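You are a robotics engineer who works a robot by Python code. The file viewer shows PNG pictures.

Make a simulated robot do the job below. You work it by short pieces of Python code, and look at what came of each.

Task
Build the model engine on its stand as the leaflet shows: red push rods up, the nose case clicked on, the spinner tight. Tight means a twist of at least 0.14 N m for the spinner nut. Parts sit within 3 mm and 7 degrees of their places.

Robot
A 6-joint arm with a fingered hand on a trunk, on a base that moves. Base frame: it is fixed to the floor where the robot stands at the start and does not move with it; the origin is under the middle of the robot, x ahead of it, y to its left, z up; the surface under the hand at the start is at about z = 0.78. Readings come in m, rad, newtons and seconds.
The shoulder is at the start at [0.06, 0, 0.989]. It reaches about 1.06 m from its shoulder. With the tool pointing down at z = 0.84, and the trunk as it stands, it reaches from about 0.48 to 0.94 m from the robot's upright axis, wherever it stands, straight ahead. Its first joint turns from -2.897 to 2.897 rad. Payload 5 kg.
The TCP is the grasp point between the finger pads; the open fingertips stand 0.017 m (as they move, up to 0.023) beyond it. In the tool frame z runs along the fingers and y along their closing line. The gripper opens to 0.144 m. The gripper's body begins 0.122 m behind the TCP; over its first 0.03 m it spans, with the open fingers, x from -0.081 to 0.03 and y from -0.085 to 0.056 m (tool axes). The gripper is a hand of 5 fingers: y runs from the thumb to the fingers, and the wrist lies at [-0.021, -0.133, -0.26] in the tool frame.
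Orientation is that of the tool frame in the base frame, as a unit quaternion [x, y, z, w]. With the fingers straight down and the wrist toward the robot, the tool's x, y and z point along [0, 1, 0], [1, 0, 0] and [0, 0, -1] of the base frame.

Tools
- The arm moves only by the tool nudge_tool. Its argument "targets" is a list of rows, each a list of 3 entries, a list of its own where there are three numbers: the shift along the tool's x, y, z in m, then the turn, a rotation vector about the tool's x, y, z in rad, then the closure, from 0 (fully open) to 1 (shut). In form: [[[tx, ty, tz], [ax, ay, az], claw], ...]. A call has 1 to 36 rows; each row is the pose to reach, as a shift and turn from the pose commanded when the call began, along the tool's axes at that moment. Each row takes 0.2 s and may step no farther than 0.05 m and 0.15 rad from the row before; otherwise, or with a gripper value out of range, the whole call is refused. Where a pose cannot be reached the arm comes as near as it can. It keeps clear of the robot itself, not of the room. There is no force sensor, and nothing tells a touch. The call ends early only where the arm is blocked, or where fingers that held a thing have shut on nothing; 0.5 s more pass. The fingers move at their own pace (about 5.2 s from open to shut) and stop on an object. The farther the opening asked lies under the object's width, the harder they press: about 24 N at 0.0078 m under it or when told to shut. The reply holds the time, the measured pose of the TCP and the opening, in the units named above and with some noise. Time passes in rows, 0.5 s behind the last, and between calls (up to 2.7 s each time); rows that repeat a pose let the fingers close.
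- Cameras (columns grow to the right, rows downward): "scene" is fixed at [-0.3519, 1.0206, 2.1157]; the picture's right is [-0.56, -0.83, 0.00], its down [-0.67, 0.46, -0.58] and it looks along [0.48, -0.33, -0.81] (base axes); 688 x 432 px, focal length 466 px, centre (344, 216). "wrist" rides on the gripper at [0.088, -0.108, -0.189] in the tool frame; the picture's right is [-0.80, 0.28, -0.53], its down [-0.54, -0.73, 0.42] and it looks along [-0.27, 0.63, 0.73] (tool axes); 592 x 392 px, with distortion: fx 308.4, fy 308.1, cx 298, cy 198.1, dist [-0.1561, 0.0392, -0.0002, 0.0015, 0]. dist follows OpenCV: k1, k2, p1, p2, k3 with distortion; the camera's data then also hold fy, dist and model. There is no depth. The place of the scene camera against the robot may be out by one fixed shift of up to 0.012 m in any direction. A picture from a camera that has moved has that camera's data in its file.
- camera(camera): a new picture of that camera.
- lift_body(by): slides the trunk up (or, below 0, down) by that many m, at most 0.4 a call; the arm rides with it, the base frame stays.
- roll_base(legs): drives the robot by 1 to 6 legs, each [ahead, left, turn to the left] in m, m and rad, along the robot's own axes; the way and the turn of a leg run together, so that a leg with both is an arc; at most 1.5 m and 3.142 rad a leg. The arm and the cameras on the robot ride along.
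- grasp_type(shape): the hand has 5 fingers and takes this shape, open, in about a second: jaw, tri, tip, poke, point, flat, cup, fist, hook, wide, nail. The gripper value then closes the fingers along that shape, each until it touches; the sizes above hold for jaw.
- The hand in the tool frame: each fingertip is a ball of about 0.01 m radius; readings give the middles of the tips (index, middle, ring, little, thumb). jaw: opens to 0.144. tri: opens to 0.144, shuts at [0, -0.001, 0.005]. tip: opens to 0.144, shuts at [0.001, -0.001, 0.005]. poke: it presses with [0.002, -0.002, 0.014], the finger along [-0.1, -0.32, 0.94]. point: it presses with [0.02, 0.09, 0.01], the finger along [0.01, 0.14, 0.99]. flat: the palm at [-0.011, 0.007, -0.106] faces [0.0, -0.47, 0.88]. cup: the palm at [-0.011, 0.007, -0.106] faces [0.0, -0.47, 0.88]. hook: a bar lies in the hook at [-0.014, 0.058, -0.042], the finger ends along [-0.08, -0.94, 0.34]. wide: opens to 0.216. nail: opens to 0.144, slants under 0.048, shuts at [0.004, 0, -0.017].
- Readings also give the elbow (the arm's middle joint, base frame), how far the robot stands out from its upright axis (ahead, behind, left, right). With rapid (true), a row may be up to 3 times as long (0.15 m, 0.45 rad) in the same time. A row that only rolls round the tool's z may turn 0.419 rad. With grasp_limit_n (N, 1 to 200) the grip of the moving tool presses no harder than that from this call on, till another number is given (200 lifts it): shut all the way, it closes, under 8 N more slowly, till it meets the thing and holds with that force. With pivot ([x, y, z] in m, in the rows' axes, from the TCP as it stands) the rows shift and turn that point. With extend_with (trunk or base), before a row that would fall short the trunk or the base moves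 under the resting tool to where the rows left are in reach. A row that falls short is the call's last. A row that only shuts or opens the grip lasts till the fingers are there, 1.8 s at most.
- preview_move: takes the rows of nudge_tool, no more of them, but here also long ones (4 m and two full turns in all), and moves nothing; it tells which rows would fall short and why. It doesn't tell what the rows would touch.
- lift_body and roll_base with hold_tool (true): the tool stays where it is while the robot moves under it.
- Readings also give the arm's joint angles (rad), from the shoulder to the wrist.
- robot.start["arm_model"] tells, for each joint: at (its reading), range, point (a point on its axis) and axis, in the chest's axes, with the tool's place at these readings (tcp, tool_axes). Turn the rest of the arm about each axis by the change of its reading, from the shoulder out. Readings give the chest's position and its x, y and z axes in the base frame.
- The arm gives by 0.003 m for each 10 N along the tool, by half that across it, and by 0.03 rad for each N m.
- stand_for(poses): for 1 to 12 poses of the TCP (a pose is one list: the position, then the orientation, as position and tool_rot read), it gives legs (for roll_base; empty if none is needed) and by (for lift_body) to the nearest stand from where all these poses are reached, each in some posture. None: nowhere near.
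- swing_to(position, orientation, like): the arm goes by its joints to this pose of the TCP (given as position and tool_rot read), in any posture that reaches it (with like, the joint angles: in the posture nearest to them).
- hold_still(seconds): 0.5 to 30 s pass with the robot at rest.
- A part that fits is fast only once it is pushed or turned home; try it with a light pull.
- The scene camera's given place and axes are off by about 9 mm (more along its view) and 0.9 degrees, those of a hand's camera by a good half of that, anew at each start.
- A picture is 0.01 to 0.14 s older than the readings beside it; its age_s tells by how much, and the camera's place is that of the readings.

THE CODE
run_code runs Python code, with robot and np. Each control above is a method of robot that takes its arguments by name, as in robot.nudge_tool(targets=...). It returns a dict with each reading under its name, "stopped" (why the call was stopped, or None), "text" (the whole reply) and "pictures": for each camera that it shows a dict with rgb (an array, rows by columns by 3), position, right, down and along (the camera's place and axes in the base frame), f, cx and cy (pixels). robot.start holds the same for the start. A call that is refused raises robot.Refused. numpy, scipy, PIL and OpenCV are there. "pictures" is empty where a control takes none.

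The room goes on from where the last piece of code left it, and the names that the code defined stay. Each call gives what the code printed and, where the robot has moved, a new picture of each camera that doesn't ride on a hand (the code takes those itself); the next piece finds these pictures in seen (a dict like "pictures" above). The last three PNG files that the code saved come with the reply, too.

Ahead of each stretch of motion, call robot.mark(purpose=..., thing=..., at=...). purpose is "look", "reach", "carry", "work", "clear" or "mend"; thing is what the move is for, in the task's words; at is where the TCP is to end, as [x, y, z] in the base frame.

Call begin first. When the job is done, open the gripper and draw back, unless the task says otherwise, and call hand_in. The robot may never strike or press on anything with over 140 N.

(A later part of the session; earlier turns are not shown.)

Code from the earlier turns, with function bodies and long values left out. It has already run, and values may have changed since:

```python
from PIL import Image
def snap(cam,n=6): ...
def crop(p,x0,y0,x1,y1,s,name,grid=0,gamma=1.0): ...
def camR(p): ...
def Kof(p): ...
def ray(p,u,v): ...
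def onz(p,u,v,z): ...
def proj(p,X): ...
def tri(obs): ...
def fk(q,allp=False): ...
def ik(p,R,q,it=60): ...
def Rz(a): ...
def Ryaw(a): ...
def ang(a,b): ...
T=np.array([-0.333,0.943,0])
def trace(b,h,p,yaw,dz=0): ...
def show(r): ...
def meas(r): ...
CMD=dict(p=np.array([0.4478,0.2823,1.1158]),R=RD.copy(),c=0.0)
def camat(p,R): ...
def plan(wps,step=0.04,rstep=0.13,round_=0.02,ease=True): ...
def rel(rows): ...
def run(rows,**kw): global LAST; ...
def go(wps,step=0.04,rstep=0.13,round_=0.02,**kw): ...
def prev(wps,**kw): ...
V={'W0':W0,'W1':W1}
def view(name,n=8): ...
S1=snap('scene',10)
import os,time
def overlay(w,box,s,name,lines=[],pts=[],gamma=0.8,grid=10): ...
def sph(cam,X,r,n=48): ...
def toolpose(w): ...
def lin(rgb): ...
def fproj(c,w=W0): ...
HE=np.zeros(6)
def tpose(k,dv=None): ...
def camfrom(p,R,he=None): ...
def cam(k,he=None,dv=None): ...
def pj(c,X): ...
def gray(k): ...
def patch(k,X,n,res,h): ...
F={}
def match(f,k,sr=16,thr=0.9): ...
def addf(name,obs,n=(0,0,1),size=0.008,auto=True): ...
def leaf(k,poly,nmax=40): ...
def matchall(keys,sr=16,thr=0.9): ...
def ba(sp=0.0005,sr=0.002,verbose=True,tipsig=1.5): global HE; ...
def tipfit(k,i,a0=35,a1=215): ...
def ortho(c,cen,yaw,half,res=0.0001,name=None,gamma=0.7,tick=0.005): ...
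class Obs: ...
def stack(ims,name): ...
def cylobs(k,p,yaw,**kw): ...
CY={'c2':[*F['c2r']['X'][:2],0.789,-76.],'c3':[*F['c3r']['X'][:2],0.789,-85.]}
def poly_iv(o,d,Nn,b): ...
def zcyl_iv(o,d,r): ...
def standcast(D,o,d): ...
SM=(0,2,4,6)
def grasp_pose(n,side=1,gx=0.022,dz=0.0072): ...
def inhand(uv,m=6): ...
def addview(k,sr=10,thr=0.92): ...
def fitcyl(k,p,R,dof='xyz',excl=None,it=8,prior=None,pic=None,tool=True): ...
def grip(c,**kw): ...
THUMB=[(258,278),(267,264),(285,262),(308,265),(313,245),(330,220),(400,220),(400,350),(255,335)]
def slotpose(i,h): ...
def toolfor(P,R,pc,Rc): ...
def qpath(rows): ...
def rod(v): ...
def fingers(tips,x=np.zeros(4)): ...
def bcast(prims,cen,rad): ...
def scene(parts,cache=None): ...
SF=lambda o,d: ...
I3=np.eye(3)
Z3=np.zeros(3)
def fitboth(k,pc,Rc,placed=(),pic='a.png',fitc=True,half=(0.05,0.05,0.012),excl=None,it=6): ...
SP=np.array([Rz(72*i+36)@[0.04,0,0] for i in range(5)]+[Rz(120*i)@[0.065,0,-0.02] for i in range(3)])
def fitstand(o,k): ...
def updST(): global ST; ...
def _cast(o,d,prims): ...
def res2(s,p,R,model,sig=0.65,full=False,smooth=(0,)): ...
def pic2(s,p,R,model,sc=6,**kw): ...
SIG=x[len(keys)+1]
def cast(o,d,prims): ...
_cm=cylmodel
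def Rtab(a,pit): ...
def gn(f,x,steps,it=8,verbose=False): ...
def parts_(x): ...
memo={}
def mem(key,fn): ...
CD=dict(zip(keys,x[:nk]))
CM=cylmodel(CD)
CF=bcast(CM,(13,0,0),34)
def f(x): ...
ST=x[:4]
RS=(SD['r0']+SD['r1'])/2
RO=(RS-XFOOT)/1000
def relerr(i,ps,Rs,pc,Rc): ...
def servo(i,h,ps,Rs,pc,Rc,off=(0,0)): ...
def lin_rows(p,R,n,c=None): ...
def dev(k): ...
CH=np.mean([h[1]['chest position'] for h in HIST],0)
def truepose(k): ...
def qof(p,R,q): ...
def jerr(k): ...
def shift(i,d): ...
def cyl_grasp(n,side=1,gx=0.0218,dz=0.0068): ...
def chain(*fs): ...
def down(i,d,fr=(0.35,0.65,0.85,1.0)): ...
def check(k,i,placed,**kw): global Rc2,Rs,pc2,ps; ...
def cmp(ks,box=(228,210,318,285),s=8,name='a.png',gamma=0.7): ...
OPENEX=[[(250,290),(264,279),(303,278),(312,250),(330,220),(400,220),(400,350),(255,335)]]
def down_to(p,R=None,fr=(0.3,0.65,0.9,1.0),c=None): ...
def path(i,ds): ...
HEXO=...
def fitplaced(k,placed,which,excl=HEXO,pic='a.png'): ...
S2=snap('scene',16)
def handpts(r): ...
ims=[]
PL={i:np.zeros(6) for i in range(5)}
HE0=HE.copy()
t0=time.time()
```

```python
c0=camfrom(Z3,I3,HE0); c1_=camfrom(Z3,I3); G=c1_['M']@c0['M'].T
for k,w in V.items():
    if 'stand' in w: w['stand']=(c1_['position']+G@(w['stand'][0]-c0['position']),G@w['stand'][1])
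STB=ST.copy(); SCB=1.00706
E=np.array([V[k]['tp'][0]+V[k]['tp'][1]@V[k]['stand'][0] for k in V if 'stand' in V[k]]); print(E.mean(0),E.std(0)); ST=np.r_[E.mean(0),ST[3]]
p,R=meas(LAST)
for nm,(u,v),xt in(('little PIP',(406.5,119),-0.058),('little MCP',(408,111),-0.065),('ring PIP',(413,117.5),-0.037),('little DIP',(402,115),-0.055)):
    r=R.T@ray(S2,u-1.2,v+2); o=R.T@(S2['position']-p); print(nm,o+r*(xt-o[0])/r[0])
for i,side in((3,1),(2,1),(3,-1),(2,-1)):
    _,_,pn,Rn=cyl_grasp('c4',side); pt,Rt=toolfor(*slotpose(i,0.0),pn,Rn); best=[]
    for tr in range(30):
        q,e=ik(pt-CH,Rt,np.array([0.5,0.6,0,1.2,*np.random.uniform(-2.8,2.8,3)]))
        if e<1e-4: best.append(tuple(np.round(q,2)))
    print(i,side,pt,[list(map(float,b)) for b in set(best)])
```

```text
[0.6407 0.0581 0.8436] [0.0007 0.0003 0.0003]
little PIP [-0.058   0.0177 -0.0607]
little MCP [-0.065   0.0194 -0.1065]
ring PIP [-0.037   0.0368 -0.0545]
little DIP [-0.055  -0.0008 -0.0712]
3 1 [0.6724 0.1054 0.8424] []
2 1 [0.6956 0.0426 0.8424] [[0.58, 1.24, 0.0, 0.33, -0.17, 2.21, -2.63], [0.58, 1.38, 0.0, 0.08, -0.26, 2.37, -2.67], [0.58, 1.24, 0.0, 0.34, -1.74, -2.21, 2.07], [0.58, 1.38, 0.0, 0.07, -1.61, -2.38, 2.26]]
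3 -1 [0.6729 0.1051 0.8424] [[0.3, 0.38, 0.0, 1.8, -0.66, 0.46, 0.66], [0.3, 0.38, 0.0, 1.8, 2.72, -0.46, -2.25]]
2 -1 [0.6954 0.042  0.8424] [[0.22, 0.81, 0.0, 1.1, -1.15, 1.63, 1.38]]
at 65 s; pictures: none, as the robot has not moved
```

```python
ZC=0.7900
o=cylobs('W1',CY['c4'][:3],CY['c4'][3]); o0=cylobs('W0',CY['c4'][:3],CY['c4'][3])
x,e,sd=gn(lambda x:np.r_[o.res(np.r_[x[:2],ZC],Rtab(x[2],1),CM,SIG),o0.res(np.r_[x[:2],ZC],Rtab(x[2],1),CM,SIG)],[*CY['c4'][:2],CY['c4'][3]],[0.0006,0.0006,1.5]); print(x,e); CY['c4']=[x[0],x[1],ZC,x[2]]
def cyl_grasp2(n,gx=0.0215,dz=0.0076):
    x,y,z,a=CY[n]; Rn=rod([0,5,0])@rod([0,0,-2.4])@np.diag([1.,-1,-1]); pn=np.array([0,0,dz])-Rn@[gx,0,0]
    return (*toolfor(np.array([x,y,z]),Rz(a),pn,Rn),pn,Rn)
p,R,pn,Rn=cyl_grasp2('c4'); print(p,R,pn)
Image.fromarray(np.hstack([ortho(cam('W1'),[p[0],p[1],z],CY['c4'][3],0.085,0.00025,tick=0.01) for z in(0.79,0.805)])).save('a.png')
wps=[([0.58,0.16,0.935],Ryaw(-120),0.70),(p+[0,0,0.10],R,0.73),(p+[0,0,0.035],R,0.73)]
rows=plan(wps,step=0.04,rstep=0.14); q=qpath(rows); print(np.round(q,2)); prev(wps,step=0.04,rstep=0.14)
```

```text
[  0.4569   0.4741 121.0643] 0.016395727861863225
[0.4455 0.4931 0.7976] [[-0.4779  0.8774  0.0418]
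 [ 0.8741  0.4797 -0.0765]
 [-0.0872  0.     -0.9962]] [-0.0214  0.0009  0.0095]
[[ 0.17  0.6   0.    1.27 -1.18  2.07  1.66  0.  ]
 [ 0.14  0.55  0.    1.34 -1.18  2.02  1.63  0.  ]
 [ 0.1   0.48  0.    1.42 -1.18  1.95  1.59  0.  ]
 [ 0.07  0.42  0.    1.5  -1.17  1.88  1.54  0.  ]
 [ 0.03  0.36  0.    1.59 -1.16  1.79  1.53  0.  ]
 [-0.01  0.29  0.    1.69 -1.15  1.69  1.52  0.  ]
 [-0.05  0.23  0.    1.77 -1.15  1.6   1.5   0.  ]
 [-0.09  0.17  0.    1.86 -1.14  1.51  1.48  0.  ]
 [-0.13  0.12  0.    1.93 -1.14  1.43  1.45  0.  ]
 [-0.16  0.06  0.    2.   -1.13  1.34  1.42  0.  ]
 [-0.19  0.01  0.    2.07 -1.13  1.26  1.38  0.  ]
 [-0.22 -0.04  0.    2.13 -1.12  1.18  1.34  0.  ]
 [-0.25 -0.09  0.    2.19 -1.11  1.1   1.29  0.  ]
 [-0.28 -0.14  0.    2.24 -1.09  1.02  1.24  0.  ]
 [-0.3  -0.18  0.    2.28 -1.07  0.94  1.17  0.  ]
 [-0.32 -0.22  0.    2.32 -1.03  0.86  1.09  0.  ]
 [-0.33 -0.25  0.    2.36 -0.98  0.77  1.    0.  ]
 [-0.34 -0.28  0.    2.39 -0.91  0.69  0.89  0.  ]
 [-0.35 -0.3   0.    2.41 -0.82  0.62  0.75  0.  ]
 [-0.36 -0.32  0.    2.42 -0.71  0.55  0.57  0.  ]
 [-0.36 -0.33  0.    2.44 -0.55  0.49  0.36  0.  ]
 [-0.36 -0.33  0.    2.44 -0.37  0.45  0.1   0.  ]
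 [-0.37 -0.32  0.    2.44 -0.16  0.43 -0.19  0.  ]
 [-0.37 -0.28  0.    2.47 -0.06  0.34 -0.27  0.  ]
 [-0.37 -0.22  0.    2.5  -0.02  0.24 -0.26  0.  ]
 [-0.37 -0.19  0.    2.51 -0.    0.2  -0.25  0.  ]]
every row is in reach
fingertips at the last pose, as now bent (base frame): [[0.468, 0.519, 0.827], [0.48, 0.497, 0.828], [0.45, 0.463, 0.915], [0.455, 0.448, 0.925], [0.414, 0.475, 0.828]]
at 65 s; pictures: scene, a.png
```

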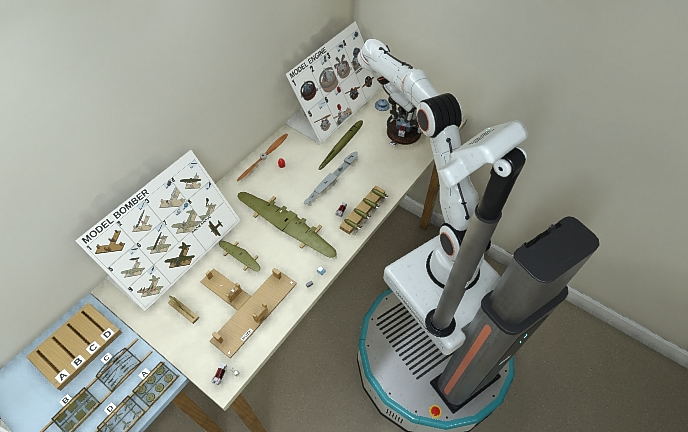

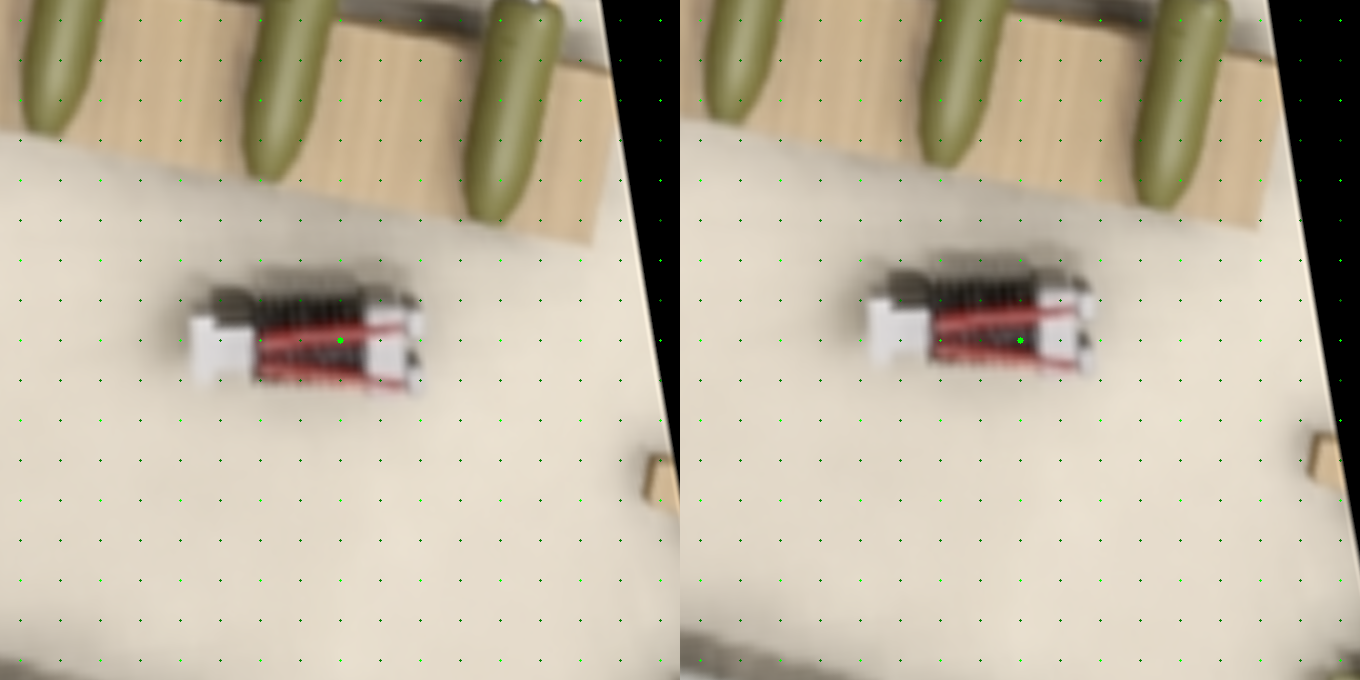

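```python
p,R,pn,Rn=cyl_grasp2('c4',dz=0.0088)
robot.mark(purpose='reach',thing='fourth cylinder',at=p.tolist())
wps=[([0.58,0.16,0.935],Ryaw(-120),0.70),(p+[0,0,0.10],R,0.77),(p+[0,0,0.036],R,0.77)]
go(wps,step=0.04,rstep=0.14); view('H1',16); print(LAST['fingertips']); dev('H1')
crop(V['H1'],0,0,592,392,2,'b.png',50);
```

```text
t 71.7 stopped None pos [0.4453, 0.4919, 0.836] rot [0.509, 0.86, -0.022, 0.037] w 0.0327 q [-0.356, -0.208, 0.0, 2.512, 0.056, 0.218, -0.33]
  rows 26 meas-cmd mm [-0.2 -1.3  1.2] deg [0.05 0.04 0.1 ]
[[0.012, 0.0271, 0.0052], [-0.0119, 0.027, 0.0057], [-0.0354, -0.0104, -0.0782], [-0.0509, -0.0123, -0.0872], [-0.0005, -0.0288, 0.0063]]
H1 cam-cmd mm [-1.69 -2.74  0.72] deg [-0.02  0.15  0.1 ]
at 72 s; pictures: scene, b.png
```

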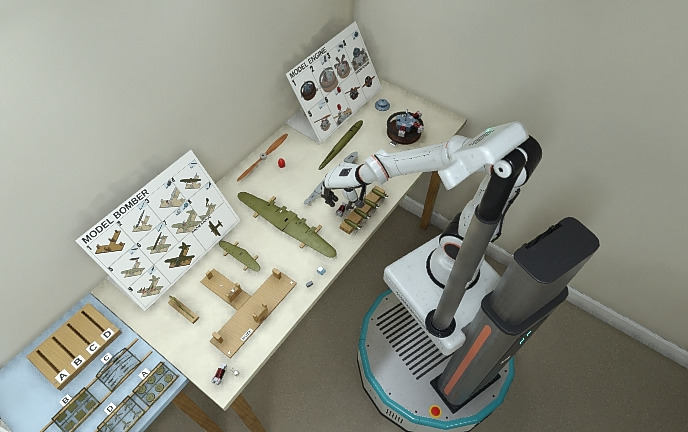

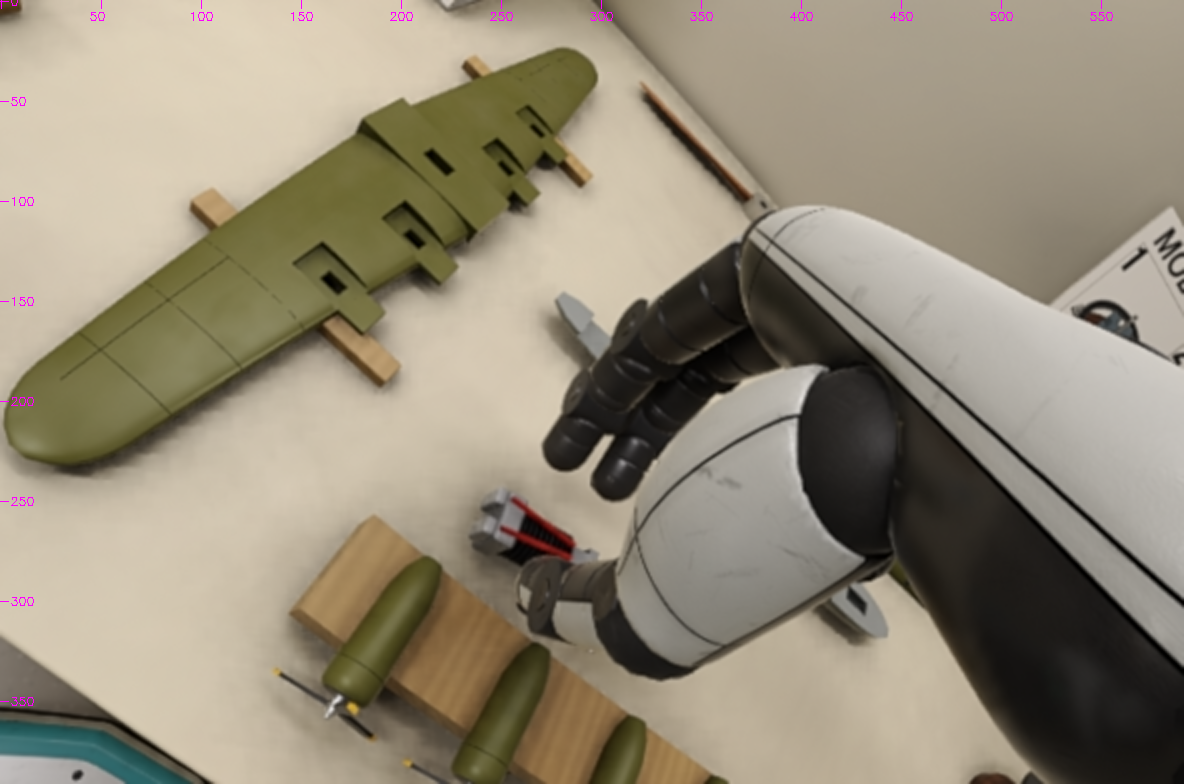

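```python
tp,tR=tpose('H1'); pc0=tR.T@(np.array(CY['c4'][:3])-tp); Rc0=tR.T@Rtab(CY['c4'][3],1); print(pc0*1000,Rc0[:,0])
EXH1=[[(254,290),(262,277),(272,275),(290,279),(305,276),(312,250),(330,220),(400,220),(400,350),(255,335)]]
pc,Rc=fitcyl('H1',pc0,Rc0,excl=EXH1,pic='a.png',prior=[0.003,0.003,0.0005,1,1,3]); print(tp+tR@pc)
Image.fromarray(np.hstack([crop(V['H1'],228,235,303,295,9,None,10,0.7),crop(V['E4'],165,282,240,342,9,None,10,0.9)])).save('b.png')
```

```text
[-16.6639   3.7719  47.085 ] [ 0.9938 -0.0402 -0.1034]
cyl in tool mm [-18.0491   2.343   46.6358] axis [ 0.9969 -0.0286 -0.0737] up [-0.074  -0.0093 -0.9972] e 0.0124 sd [0.13 0.14 0.26] [0.2  0.23 0.12]
[0.4563 0.4722 0.7906]
at 72 s; pictures: a.png, b.png
```

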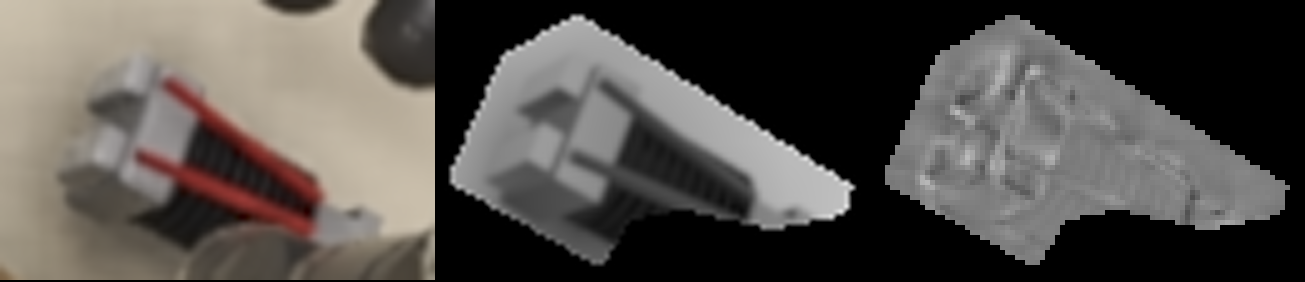

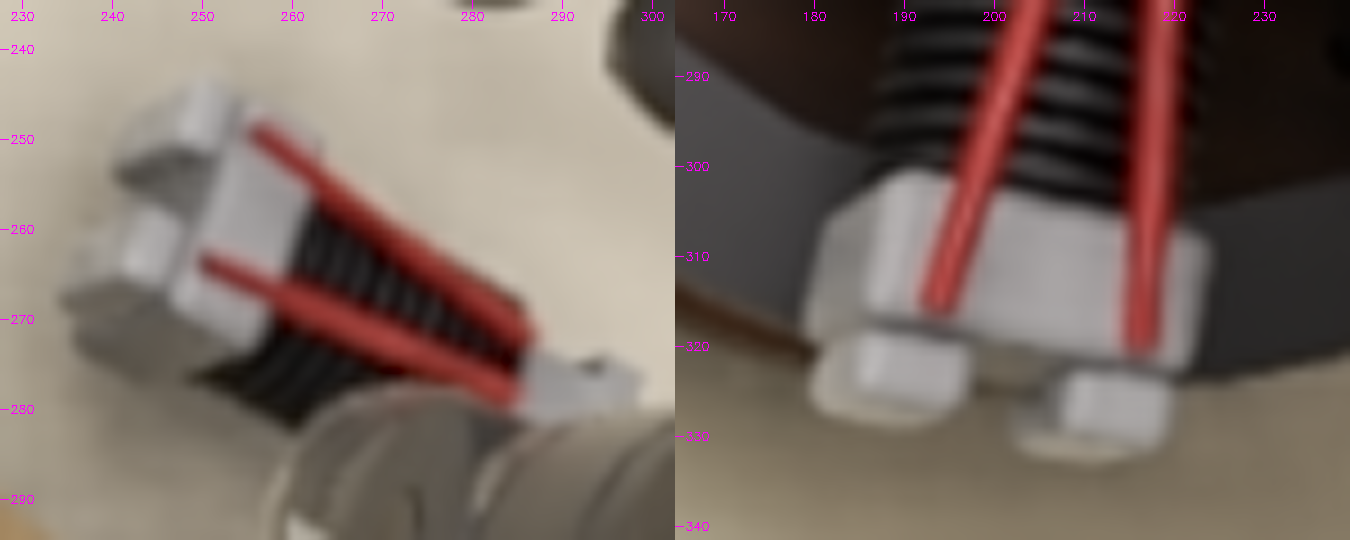

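```python
print(pn); p=CMD['p']+CMD['R']@(pc-pn+[0,0.0012,-0.0003]); print(p)
run(down_to(p,fr=(0.2,0.45,0.7,0.9,1))); view('H2',16); print(LAST['fingertips'])
pc,Rc=fitcyl('H2',pn-[0,0.0015,0],Rc,excl=EXH1,pic='a.png',prior=[0.003,0.003,0.001,1,1,3])
crop(V['H2'],160,180,380,392,5,'b.png',10,0.7);
```

```text
[-0.0214  0.0009  0.0107]
[0.4477 0.4946 0.7989]
t 73.2 stopped None pos [0.448, 0.4932, 0.8005] rot [0.508, 0.86, -0.023, 0.036] w 0.0338 q [-0.356, -0.108, 0.0, 2.532, 0.251, 0.082, -0.461]
  rows 5 meas-cmd mm [ 0.3 -1.4  1.6] deg [0.01 0.2  0.19]
[[0.012, 0.0271, 0.0052], [-0.0119, 0.027, 0.0057], [-0.0354, -0.0104, -0.0782], [-0.0509, -0.0123, -0.0872], [0.0001, -0.0244, 0.0026]]
cyl in tool mm [-20.2677  -1.3147  10.5076] axis [ 0.9965 -0.0314 -0.0776] up [-0.0777 -0.0025 -0.997 ] e 0.0135 sd [0.17 0.24 0.38] [0.23 0.31 0.19]
at 73 s; pictures: scene, a.png, b.png
```

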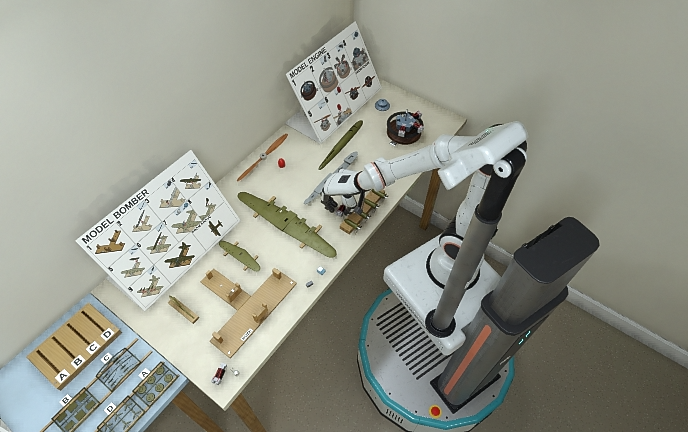

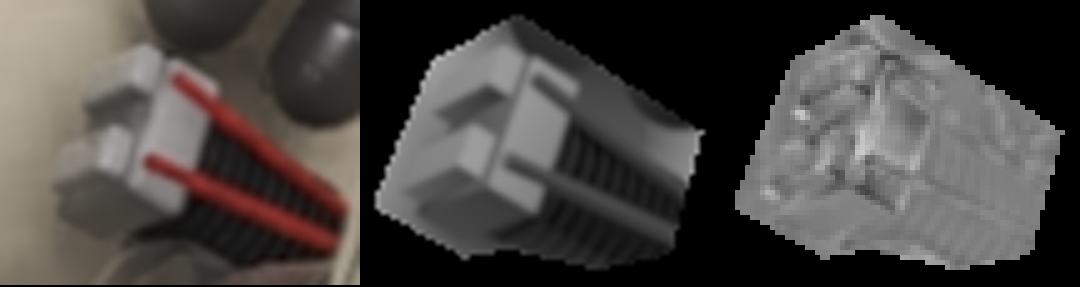

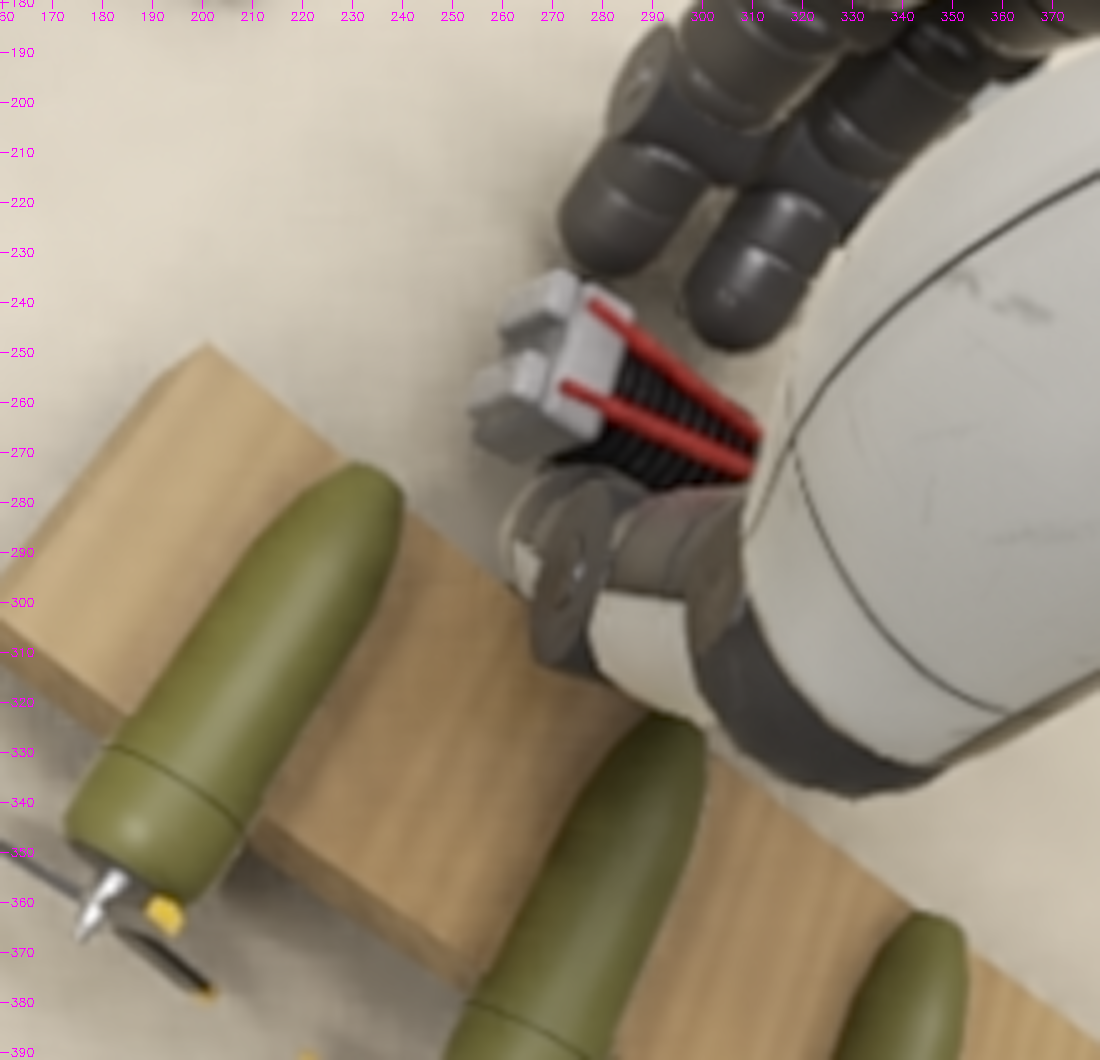

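```python
p=CMD['p']+CMD['R']@np.array([0.0009,0.0,0.0])
run([(p,CMD['R'],0.81),(p,CMD['R'],1.0)]); view('H3',16); print(LAST['fingertips']); print(fk(np.array(LAST['joint angles']))[0]+CH)
pc,Rc=fitcyl('H3',pn,Rn,excl=[THUMB],pic='a.png',prior=[0.003,0.003,0.001,2,2,3])
cmp(['H1','H2','H3'],box=(235,200,325,320),s=6,name='b.png')
```

```text
t 74.3 stopped None pos [0.4466, 0.4936, 0.7984] rot [0.508, 0.86, -0.022, 0.036] w 0.0235 q [-0.36, -0.11, 0.0, 2.538, 0.253, 0.079, -0.456]
  rows 2 meas-cmd mm [-0.6 -1.8 -0.5] deg [0.11 0.14 0.19]
[[0.0122, 0.0203, 0.0053], [-0.0124, 0.0204, 0.0047], [-0.035, -0.0104, -0.0886], [-0.0509, -0.0105, -0.0958], [0.0003, -0.0191, 0.0027]]
[0.446  0.4912 0.7989]
cyl in tool mm [-21.858    3.0077  11.0687] axis [ 0.9958 -0.0398 -0.0825] up [-0.0828 -0.0051 -0.9966] e 0.015 sd [0.18 0.34 0.43] [0.38 0.38 0.24]
at 74 s; pictures: scene, a.png, b.png
```

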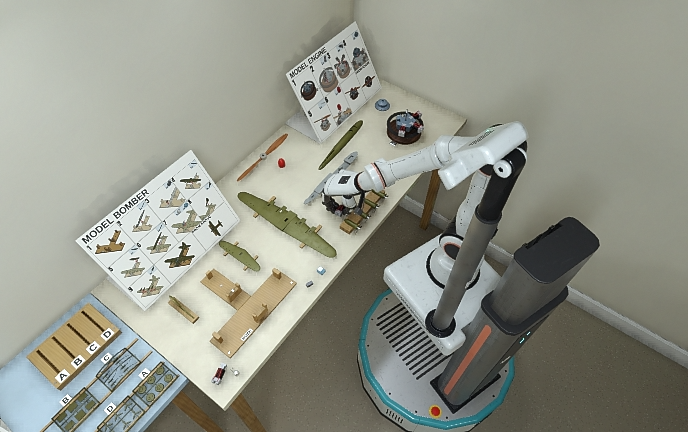

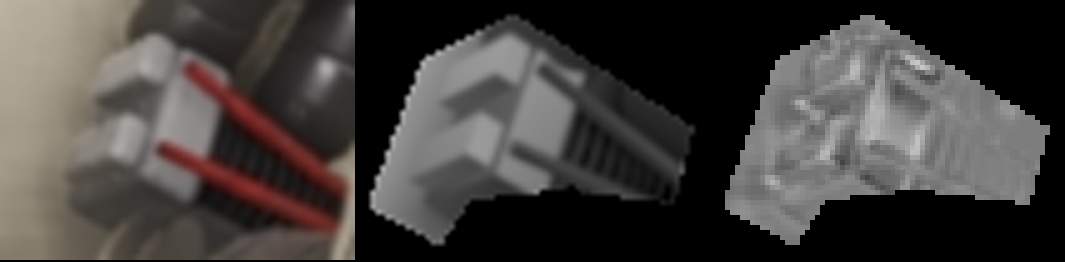

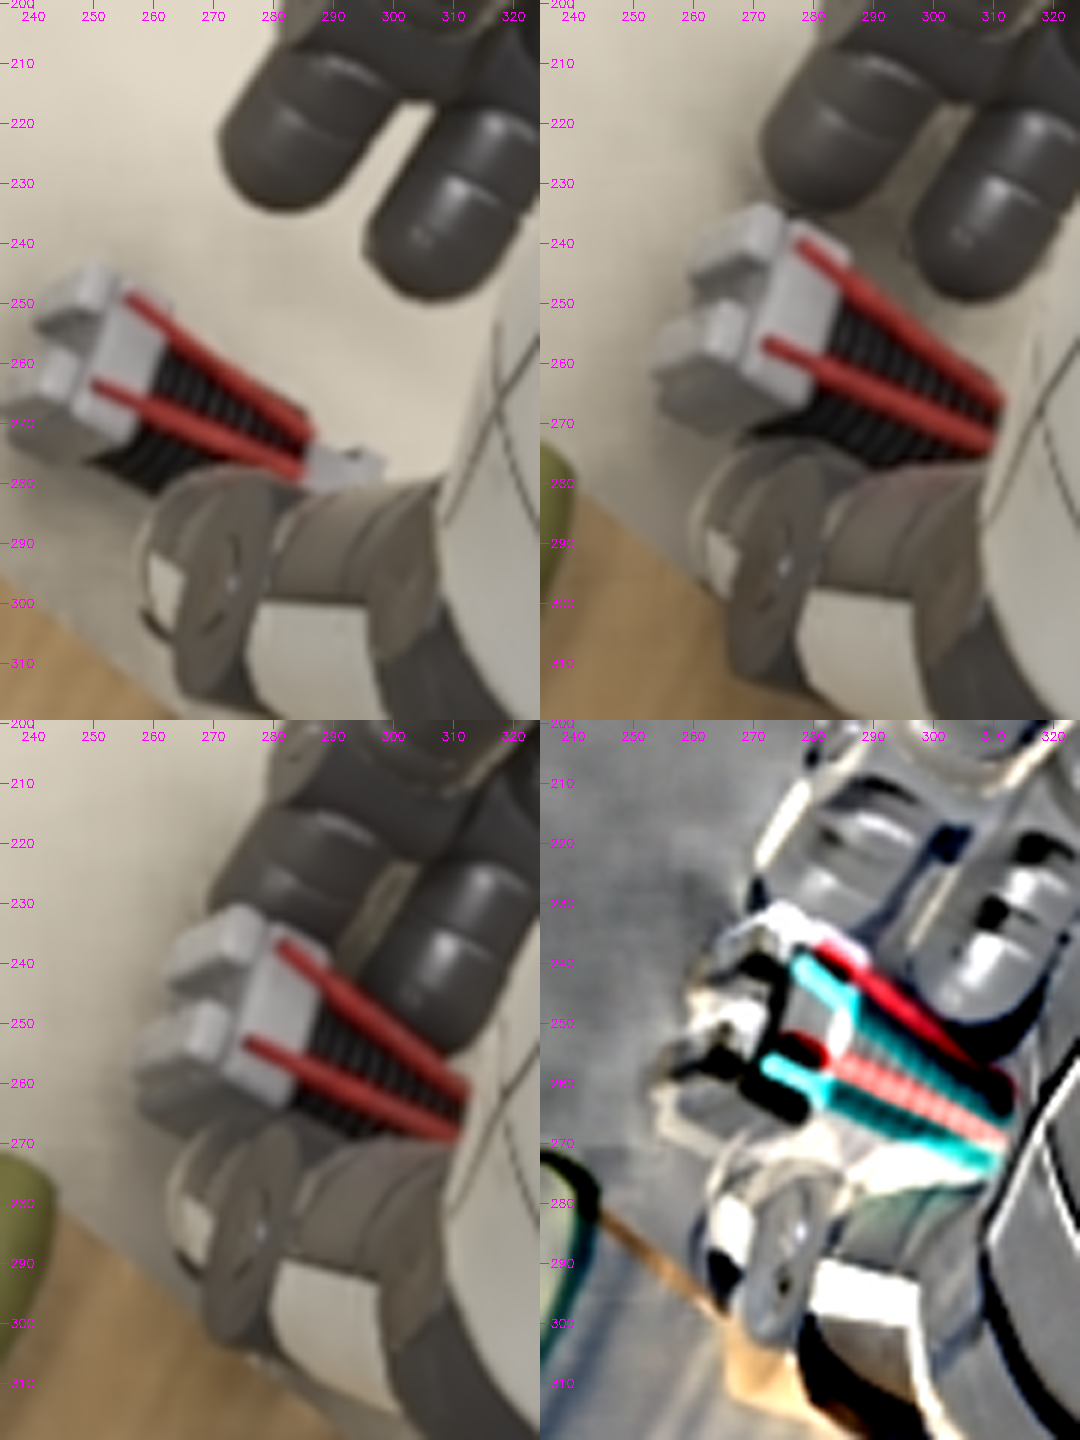

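```python
def bevbox(lo,hi,b,labs,blabs):
    lo=np.array(lo,float);hi=np.array(hi,float);c=(lo+hi)/2;h=(hi-lo)/2;Nn=[];B=[];Lb=[]
    for a in range(3):
        for s in(1,-1): n=np.zeros(3);n[a]=s;Nn.append(n);B.append(n@c+h[a]);Lb.append(labs[a])
    for j,(a,a2) in enumerate(((0,1),(0,2),(1,2))):
        for s in(1,-1):
            for s2 in(1,-1):
                n=np.zeros(3);n[a]=s;n[a2]=s2;Nn.append(n);B.append(n@c+h[a]+h[a2]-b);Lb.append(blabs[2*j+(s>0 if j else s*s2>0)] if (a2!=2 or s2>0) else blabs[6])
    return ('poly',Nn,B,Lb,c,np.linalg.norm(h))
def cylmodel(D):
    P=[p for p in _cm(D) if not(p[0]=='box' and p[1][0]>20)]
    P.append(bevbox((D['xb'],-D['hw'],D['hzb']),(D['xh'],D['hw'],D['hz']),D['bh'],(6,7,8),(32,33,34,35,36,37,38)))
    for s in(1,-1):
        y=sorted([s*D['ry0'],s*D['ry1']]); P.append(bevbox((D['xr0'],y[0],D['rzb']),(D['xr1'],y[1],D['rz']),D['bk'],(9,10 if s>0 else 27,11),(39,40,41,42,43,44,45)))
    return P
def scene(parts,cache=None):
    def f(o,d):
        lab=np.zeros(len(d),np.int16); best=np.full(len(d),1e9,np.float32)
        for j,(key,p,R,fn) in enumerate(parts):
            kk=(j,key,np.asarray(p).tobytes(),np.asarray(R).tobytes())
            if cache is not None and kk in cache: l,b=cache.pop(kk); cache[kk]=(l,b)
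            else:
                l,b=fn(np.float32(R.T@(o-np.asarray(p)*1000)),d@np.float32(R))
                if cache is not None:
                    if len(cache)>24: cache.pop(next(iter(cache)))
                    cache[kk]=(l,b)
            m=b<best; best[m]=b[m]; lab[m]=l[m]+64*j
        return lab
    return f
CD0=dict(CD); CD.update(hzb=-10.8,bh=1.0,bk=1.0,xh=36.9,xr0=36.7,xr1=41.7,ry0=3.3,ry1=10.5); keys=list(CD); nk=len(keys)
tc=camfrom(Z3,I3); SET=[]
def addset(k,p,R,excl=[],bg=[]):
    SET.append(dict(k=k,p=p,R=R,o=cylobs(k,p,R,excl=excl,camf=lambda:tc,bgs=12,pad=1),bg=bg,c={},x=np.zeros(6)))
def seat(k,i): ps_,Rs_=V[k]['stand']; Ri=Rs_@Rz(72*i); return ps_+Ri@[RO,0,-0.008],Ri
def tab(k,n): tp,tR=tpose(k); return tR.T@(np.r_[CY[n][:2],ZC]+[0.0012,-0.0007,0]-tp),tR.T@Rtab(CY[n][3],1)
for k,i in(('E4',0),('E1',0),('C7',0),('G6',1)):
    if 'stand' not in V[k]: fitplaced(k,[0],[],pic=None)
    addset(k,*seat(k,i),excl=[HEXO],bg=[(0,*V[k]['stand'],SF)])
addset('B2',*tab('B2','c2'),excl=[[(250,290),(268,278),(303,278),(312,250),(330,220),(400,220),(400,350),(255,335)],[(270,215),(275,230),(285,233),(298,240),(306,247),(320,245),(320,210)]])
addset('F1',np.array([0.0245,0.0011,0.0386]),rod([0,-1.5,3])@np.diag([-1.,1,-1]),excl=OPENEX)
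Rh=rod([0,5,0])@rod([0,0,-1.7])@np.diag([1.,-1,-1])
addset('H1',np.array([-0.01805,0.0023,0.0466]),Rh,excl=EXH1)
addset('H2',np.array([-0.02027,-0.0013,0.0108]),Rh,excl=[[(254,290),(262,274),(272,271),(290,275),(308,274),(312,250),(330,220),(400,220),(400,350),(255,335)]],bg=[(0,Z3,I3,bcast(fingers(V['H2']['r']['fingertips']),(0,25,-5),45))])
def sres(s,xd,y):
    return mem((id(s),xd.tobytes(),y.tobytes()),lambda:np.r_[s['o'].res(Z3,I3,sscene(s,xd,y),SIG,smooth=SM),0.05*y/[0.002,0.002,0.0003,1,1,3]])
def sscene(s,xd,y): return scene(s['bg']+[(xd.tobytes(),s['p']+y[:3],rod(y[3:])@s['R'],bcast(cylmodel(dict(zip(keys,xd))),(13,0,0),34))],s['c'])
memo.clear(); xd=np.array([CD[k] for k in keys]); t0=time.time()
for s in SET:
    s['x'],e,sd=gn(lambda y:sres(s,xd,y),s['x'],[0.0004]*3+[1.2]*3,5); print(s['k'],s['x']*([1000]*3+[1]*3),round(e,4),round(time.time()-t0))
```

```text
C7 e 0.0095
E4 [ 0.5231 -0.9128 -0.8765  0.9626  0.8651  0.1991] 0.0139 7
E1 [ 0.4181 -0.8452 -0.3307  0.8026  0.9248 -0.0059] 0.0135 12
C7 [-0.4674 -0.7141 -0.1023  1.5197 -0.6324  0.4663] 0.0092 15
G6 [ 0.2994 -0.5411 -0.2246 -0.7762  1.1842 -0.7438] 0.0088 20
B2 [ 1.0993 -0.0785 -0.0529  0.1123 -0.0397  0.4062] 0.01 23
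F1 [ 0.4151  0.3248 -0.0611 -0.1109 -0.6755  0.2134] 0.0099 25
code18:4: RuntimeWarning: divide by zero encountered in divide
  dn=d@Nn.T; t=(b-Nn@o)/dn; lo=np.where(dn<0,t,-1e9); hi=np.where(dn>0,t,1e9); return lo.max(1),hi.min(1),lo.argmax(1)
H1 [ 0.0162 -0.0384 -0.1162 -0.324   0.1638 -0.3952] 0.0113 27
H2 [ 0.1044  0.1913 -0.1205 -0.8816  0.8324 -0.6711] 0.0123 28
at 74 s; pictures: none, as the robot has not moved
```

```python
t0=time.time(); fixed=['zb']
def f(x): return np.concatenate([sres(s,x[:nk],x[nk+6*j:nk+6*j+6]) for j,s in enumerate(SET)]+[(x[:nk]-xd)*np.array([0.3 if k in('zb','x0','x1','tw','nw','zt') else 0.02 for k in keys])])
x,e,sd=gn(f,np.r_[xd,np.concatenate([s['x'] for s in SET])],np.r_[[0.05 if k=='fp' else 0.4 for k in keys],([0.0004]*3+[1.2]*3)*len(SET)],it=3,verbose=True); print(e,time.time()-t0)
print({k:(round(float(v),2),round(float(s),2)) for k,v,s in zip(keys,x,sd)}); xd=x[:nk]
for j,s in enumerate(SET): s['x']=x[nk+6*j:nk+6*j+6]; print(s['k'],s['x']*([1000]*3+[1]*3))
stack([s['o'].pic(Z3,I3,sscene(s,xd,s['x']),4,sig=SIG,smooth=SM) for s in [SET[0]]+SET[-3:]],'a.png')
```

```text
0 9.330282461991553
1 9.013719096521424
2 8.951536322178304
0.010752260270374172 160.36109685897827
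{'x0': (-14.4, 0.03), 'x1': (-9.28, 0.04), 'tw': (8.04, 0.03), 'nw': (5.04, 0.02), 'zt': (8.0, 0.06), 'zb': (-7.87, 0.13), 'rb': (11.19, 0.03), 'xb': (27.78, 0.04), 'xh': (37.08, 0.05), 'hw': (11.06, 0.02), 'hz': (11.0, 0.09), 'xr0': (37.45, 0.05), 'xr1': (42.2, 0.04), 'ry0': (3.35, 0.03), 'ry1': (10.56, 0.04), 'rz': (10.2, 0.1), 'rr': (1.31, 0.01), 'ya': (2.91, 0.02), 'za': (12.21, 0.07), 'yb': (6.98, 0.01), 'zb2': (12.35, 0.09), 'xa': (1.82, 0.06), 'xe': (36.62, 0.05), 'f0': (1.36, 0.04), 'fp': (2.72, 0.01), 'ft': (0.98, 0.06), 'rc': (8.62, 0.1), 'rzb': (-5.34, 0.15), 'hzb': (-11.56, 0.16), 'bh': (0.98, 0.03), 'bk': (0.75, 0.03)}
E4 [ 0.4362 -0.4644 -0.091   0.5573  0.6475  0.121 ]
E1 [ 0.3343 -0.5094  0.1441  0.6774  0.7483  0.1628]
C7 [-0.3457 -0.369   0.0304  0.192   0.214   0.1723]
G6 [ 0.0482 -0.7492 -0.334   0.116  -0.1235 -0.1787]
B2 [ 1.0774  0.0702  0.0441 -0.2595  0.2704  0.4903]
F1 [ 0.5092  0.4451  0.0639 -0.3195  0.2374  0.0011]
H1 [-0.1428  0.0786  0.0356 -0.6002  0.5134 -0.7108]
H2 [-0.1603  0.3187  0.0179 -0.8437  0.7435 -0.9621]
at 74 s; pictures: a.png
```

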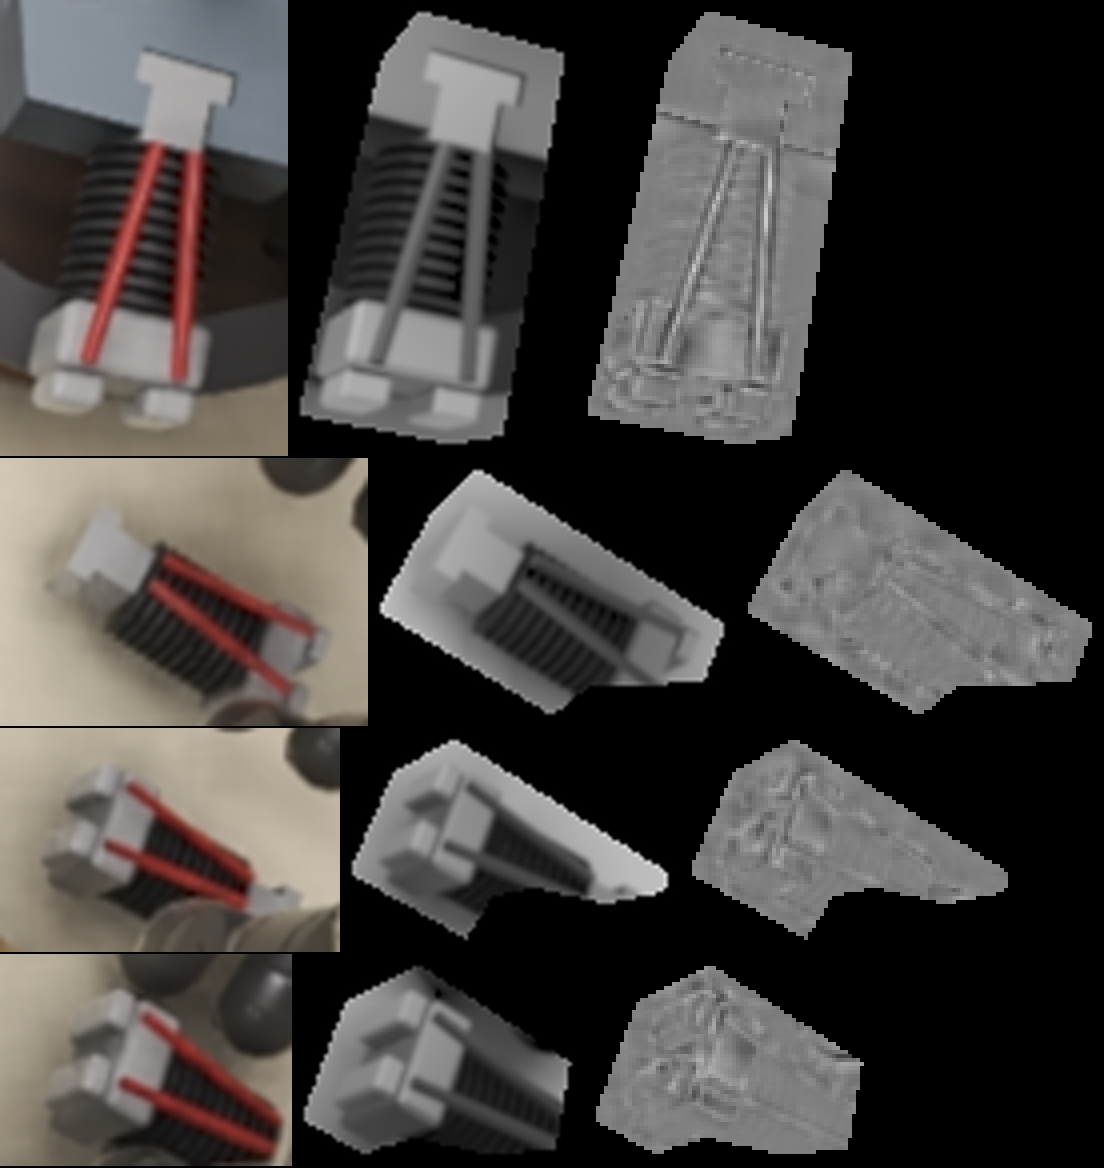

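```python
CD=dict(zip(keys,xd)); CM=cylmodel(CD); CF=bcast(CM,(13,0,0),34)
XFOOT=(CD['x0']+CD['x1'])/2; RO=(RS-XFOOT)/1000; FB=np.array([XFOOT,0,CD['zb']])/1000
TH4=[(258,280),(266,267),(274,263),(285,263.5),(294,267),(309,266),(312,250),(330,220),(400,220),(400,350),(255,335)]
pc,Rc=fitcyl('H3',np.array([-0.0218,0.003,0.0102]),Rh,excl=[TH4],prior=[0.003,0.003,0.0005,2,2,3])
pt,Rt=toolfor(*slotpose(3,0.0),pc,Rc)
robot.mark(purpose='carry',thing='fourth cylinder',at=pt.tolist())
go([(CMD['p']+[0.004,0.002,0.04],None,1)],step=0.02); view('H4',16); print(LAST['fingertips'])
pc,Rc=fitcyl('H4',pc,Rc,excl=[TH4],pic='a.png',prior=[0.003,0.003,0.0005,3,3,3])
cmp(['H2','H3','H4'],box=(235,200,325,320),s=6,name='b.png')
```

```text
cyl in tool mm [-21.4977   2.1027  10.2163] axis [ 0.9938 -0.0437 -0.1019] up [-0.1021 -0.0013 -0.9948] e 0.013 sd [0.15 0.23 0.28] [0.28 0.32 0.21]
t 75.8 stopped None pos [0.4498, 0.4965, 0.8395] rot [0.509, 0.86, -0.022, 0.036] w 0.0209 q [-0.365, -0.197, 0.0, 2.491, 0.017, 0.23, -0.291]
  rows 5 meas-cmd mm [-1.4 -0.9  0.6] deg [0.11 0.14 0.09]
[[0.0121, 0.0199, 0.0053], [-0.0127, 0.0194, 0.0047], [-0.0361, -0.0059, -0.0929], [-0.0516, -0.0084, -0.1006], [0.0003, -0.0191, 0.0027]]
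cyl in tool mm [-21.5398   1.013    9.8471] axis [ 0.9954 -0.0335 -0.0895] up [-0.0899 -0.0115 -0.9959] e 0.0127 sd [0.11 0.2  0.26] [0.22 0.22 0.17]
at 76 s; pictures: scene, a.png, b.png
```

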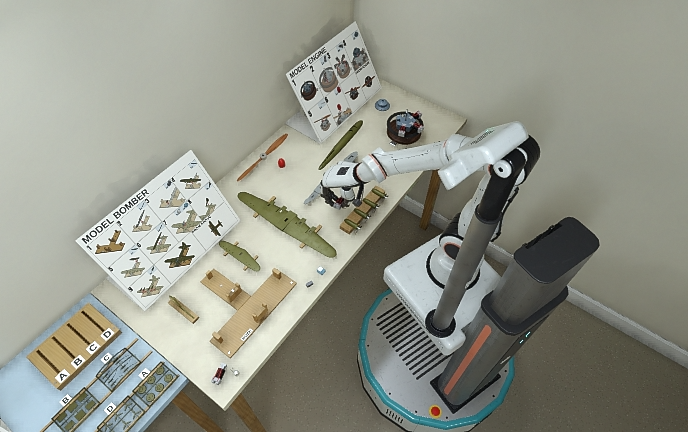

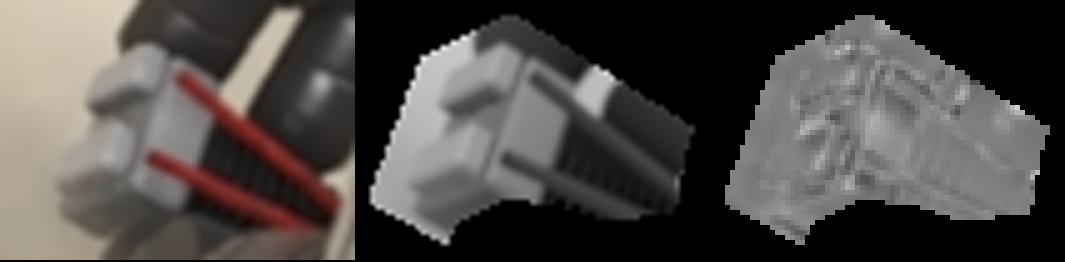

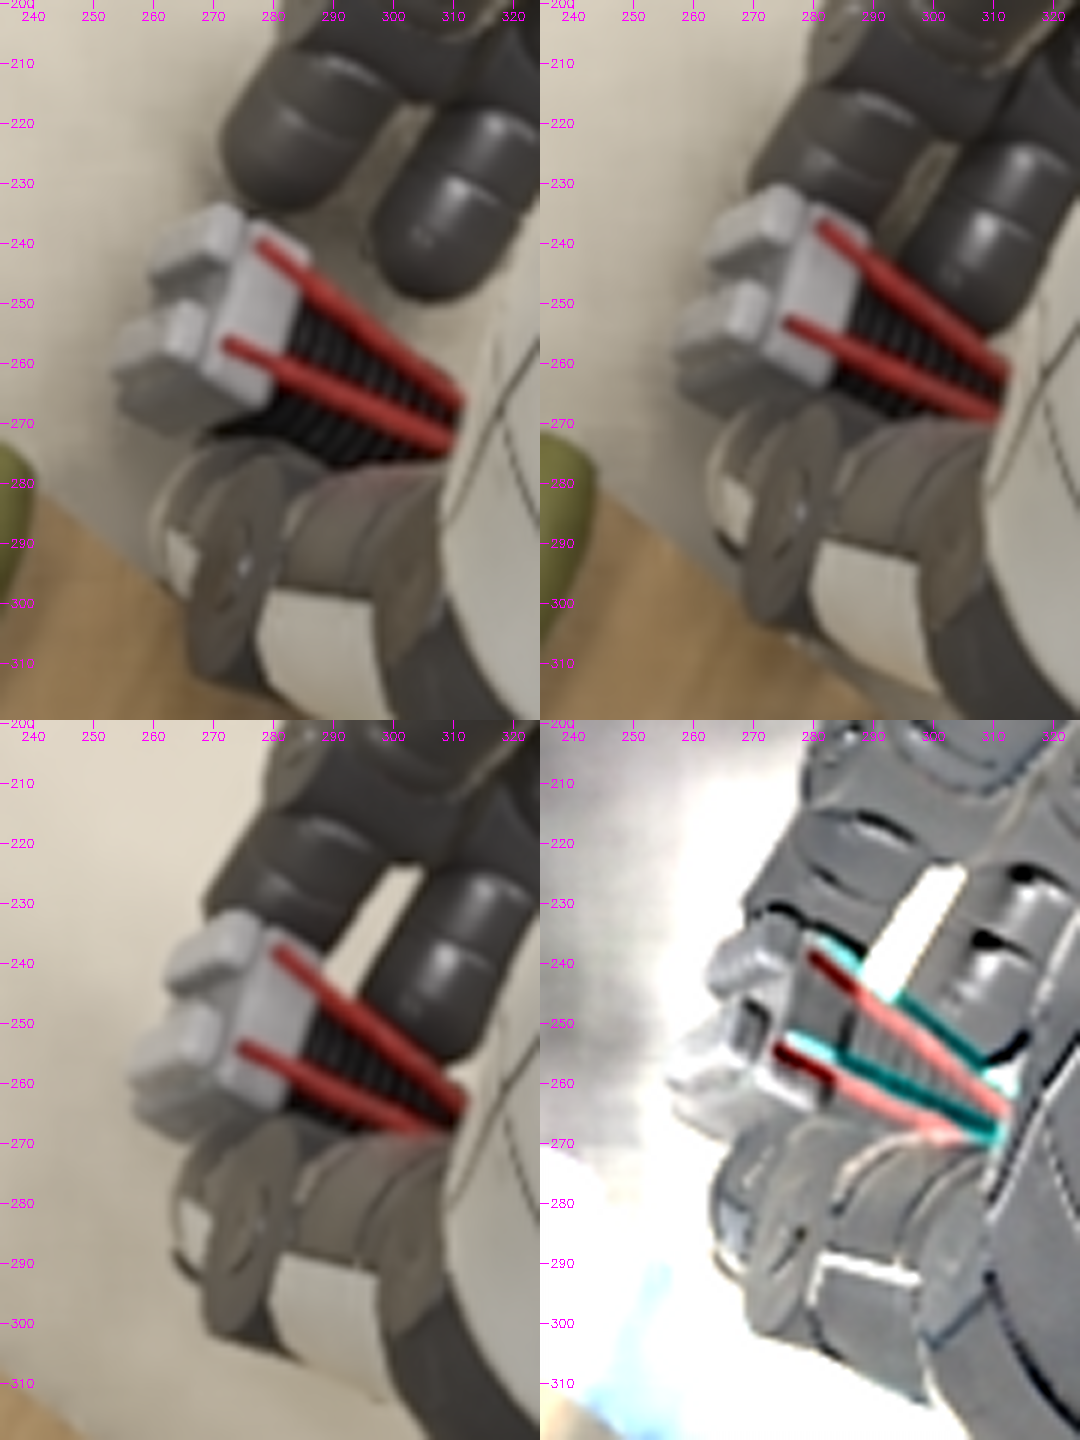

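```python
BIAS=np.array([0.0,-0.0015,0.0006])
p,R=toolfor(*slotpose(3,0.025),pc,Rc); p=p-BIAS; print(p)
wps=[([0.47,0.47,0.90],None,1),([p[0]-0.005,p[1]+0.025,0.93],R,1),(p+[0,0,0.025],R,1),(p,R,1)]
rows=plan(wps,step=0.033); q=qpath(rows); print(np.round(q[[0,-1]],2),q[:,-1].max(),np.abs(np.diff(q,axis=0)).max(0))
run(rows); view('I1',16); print(LAST['fingertips'])
crop(V['I1'],0,0,592,392,2,'b.png',50,0.8); crop(V['I1'],200,190,480,392,5,'a.png',10,0.7);
```

```text
[0.6729 0.1074 0.8679]
[[-0.36 -0.2   0.    2.47  0.01  0.26 -0.31  0.  ]
 [ 0.26  0.37  0.    1.74 -0.74  0.62  0.61  0.  ]] 5.803235781913427e-06 [0.0546 0.0628 0.     0.0863 0.0745 0.0921 0.1159 0.    ]
t 80.4 stopped None pos [0.6724, 0.1055, 0.8672] rot [0.889, 0.455, -0.043, 0.014] w 0.0198 q [0.264, 0.365, 0.0, 1.74, -0.737, 0.616, 0.604]
  rows 19 meas-cmd mm [-0.5 -1.9 -0.7] deg [0.12 0.1  0.17]
[[0.0121, 0.0197, 0.0067], [-0.0124, 0.0202, 0.0054], [-0.0361, -0.0059, -0.0929], [-0.0516, -0.0084, -0.1006], [0.0003, -0.0191, 0.0027]]
at 80 s; pictures: scene, b.png, a.png
```

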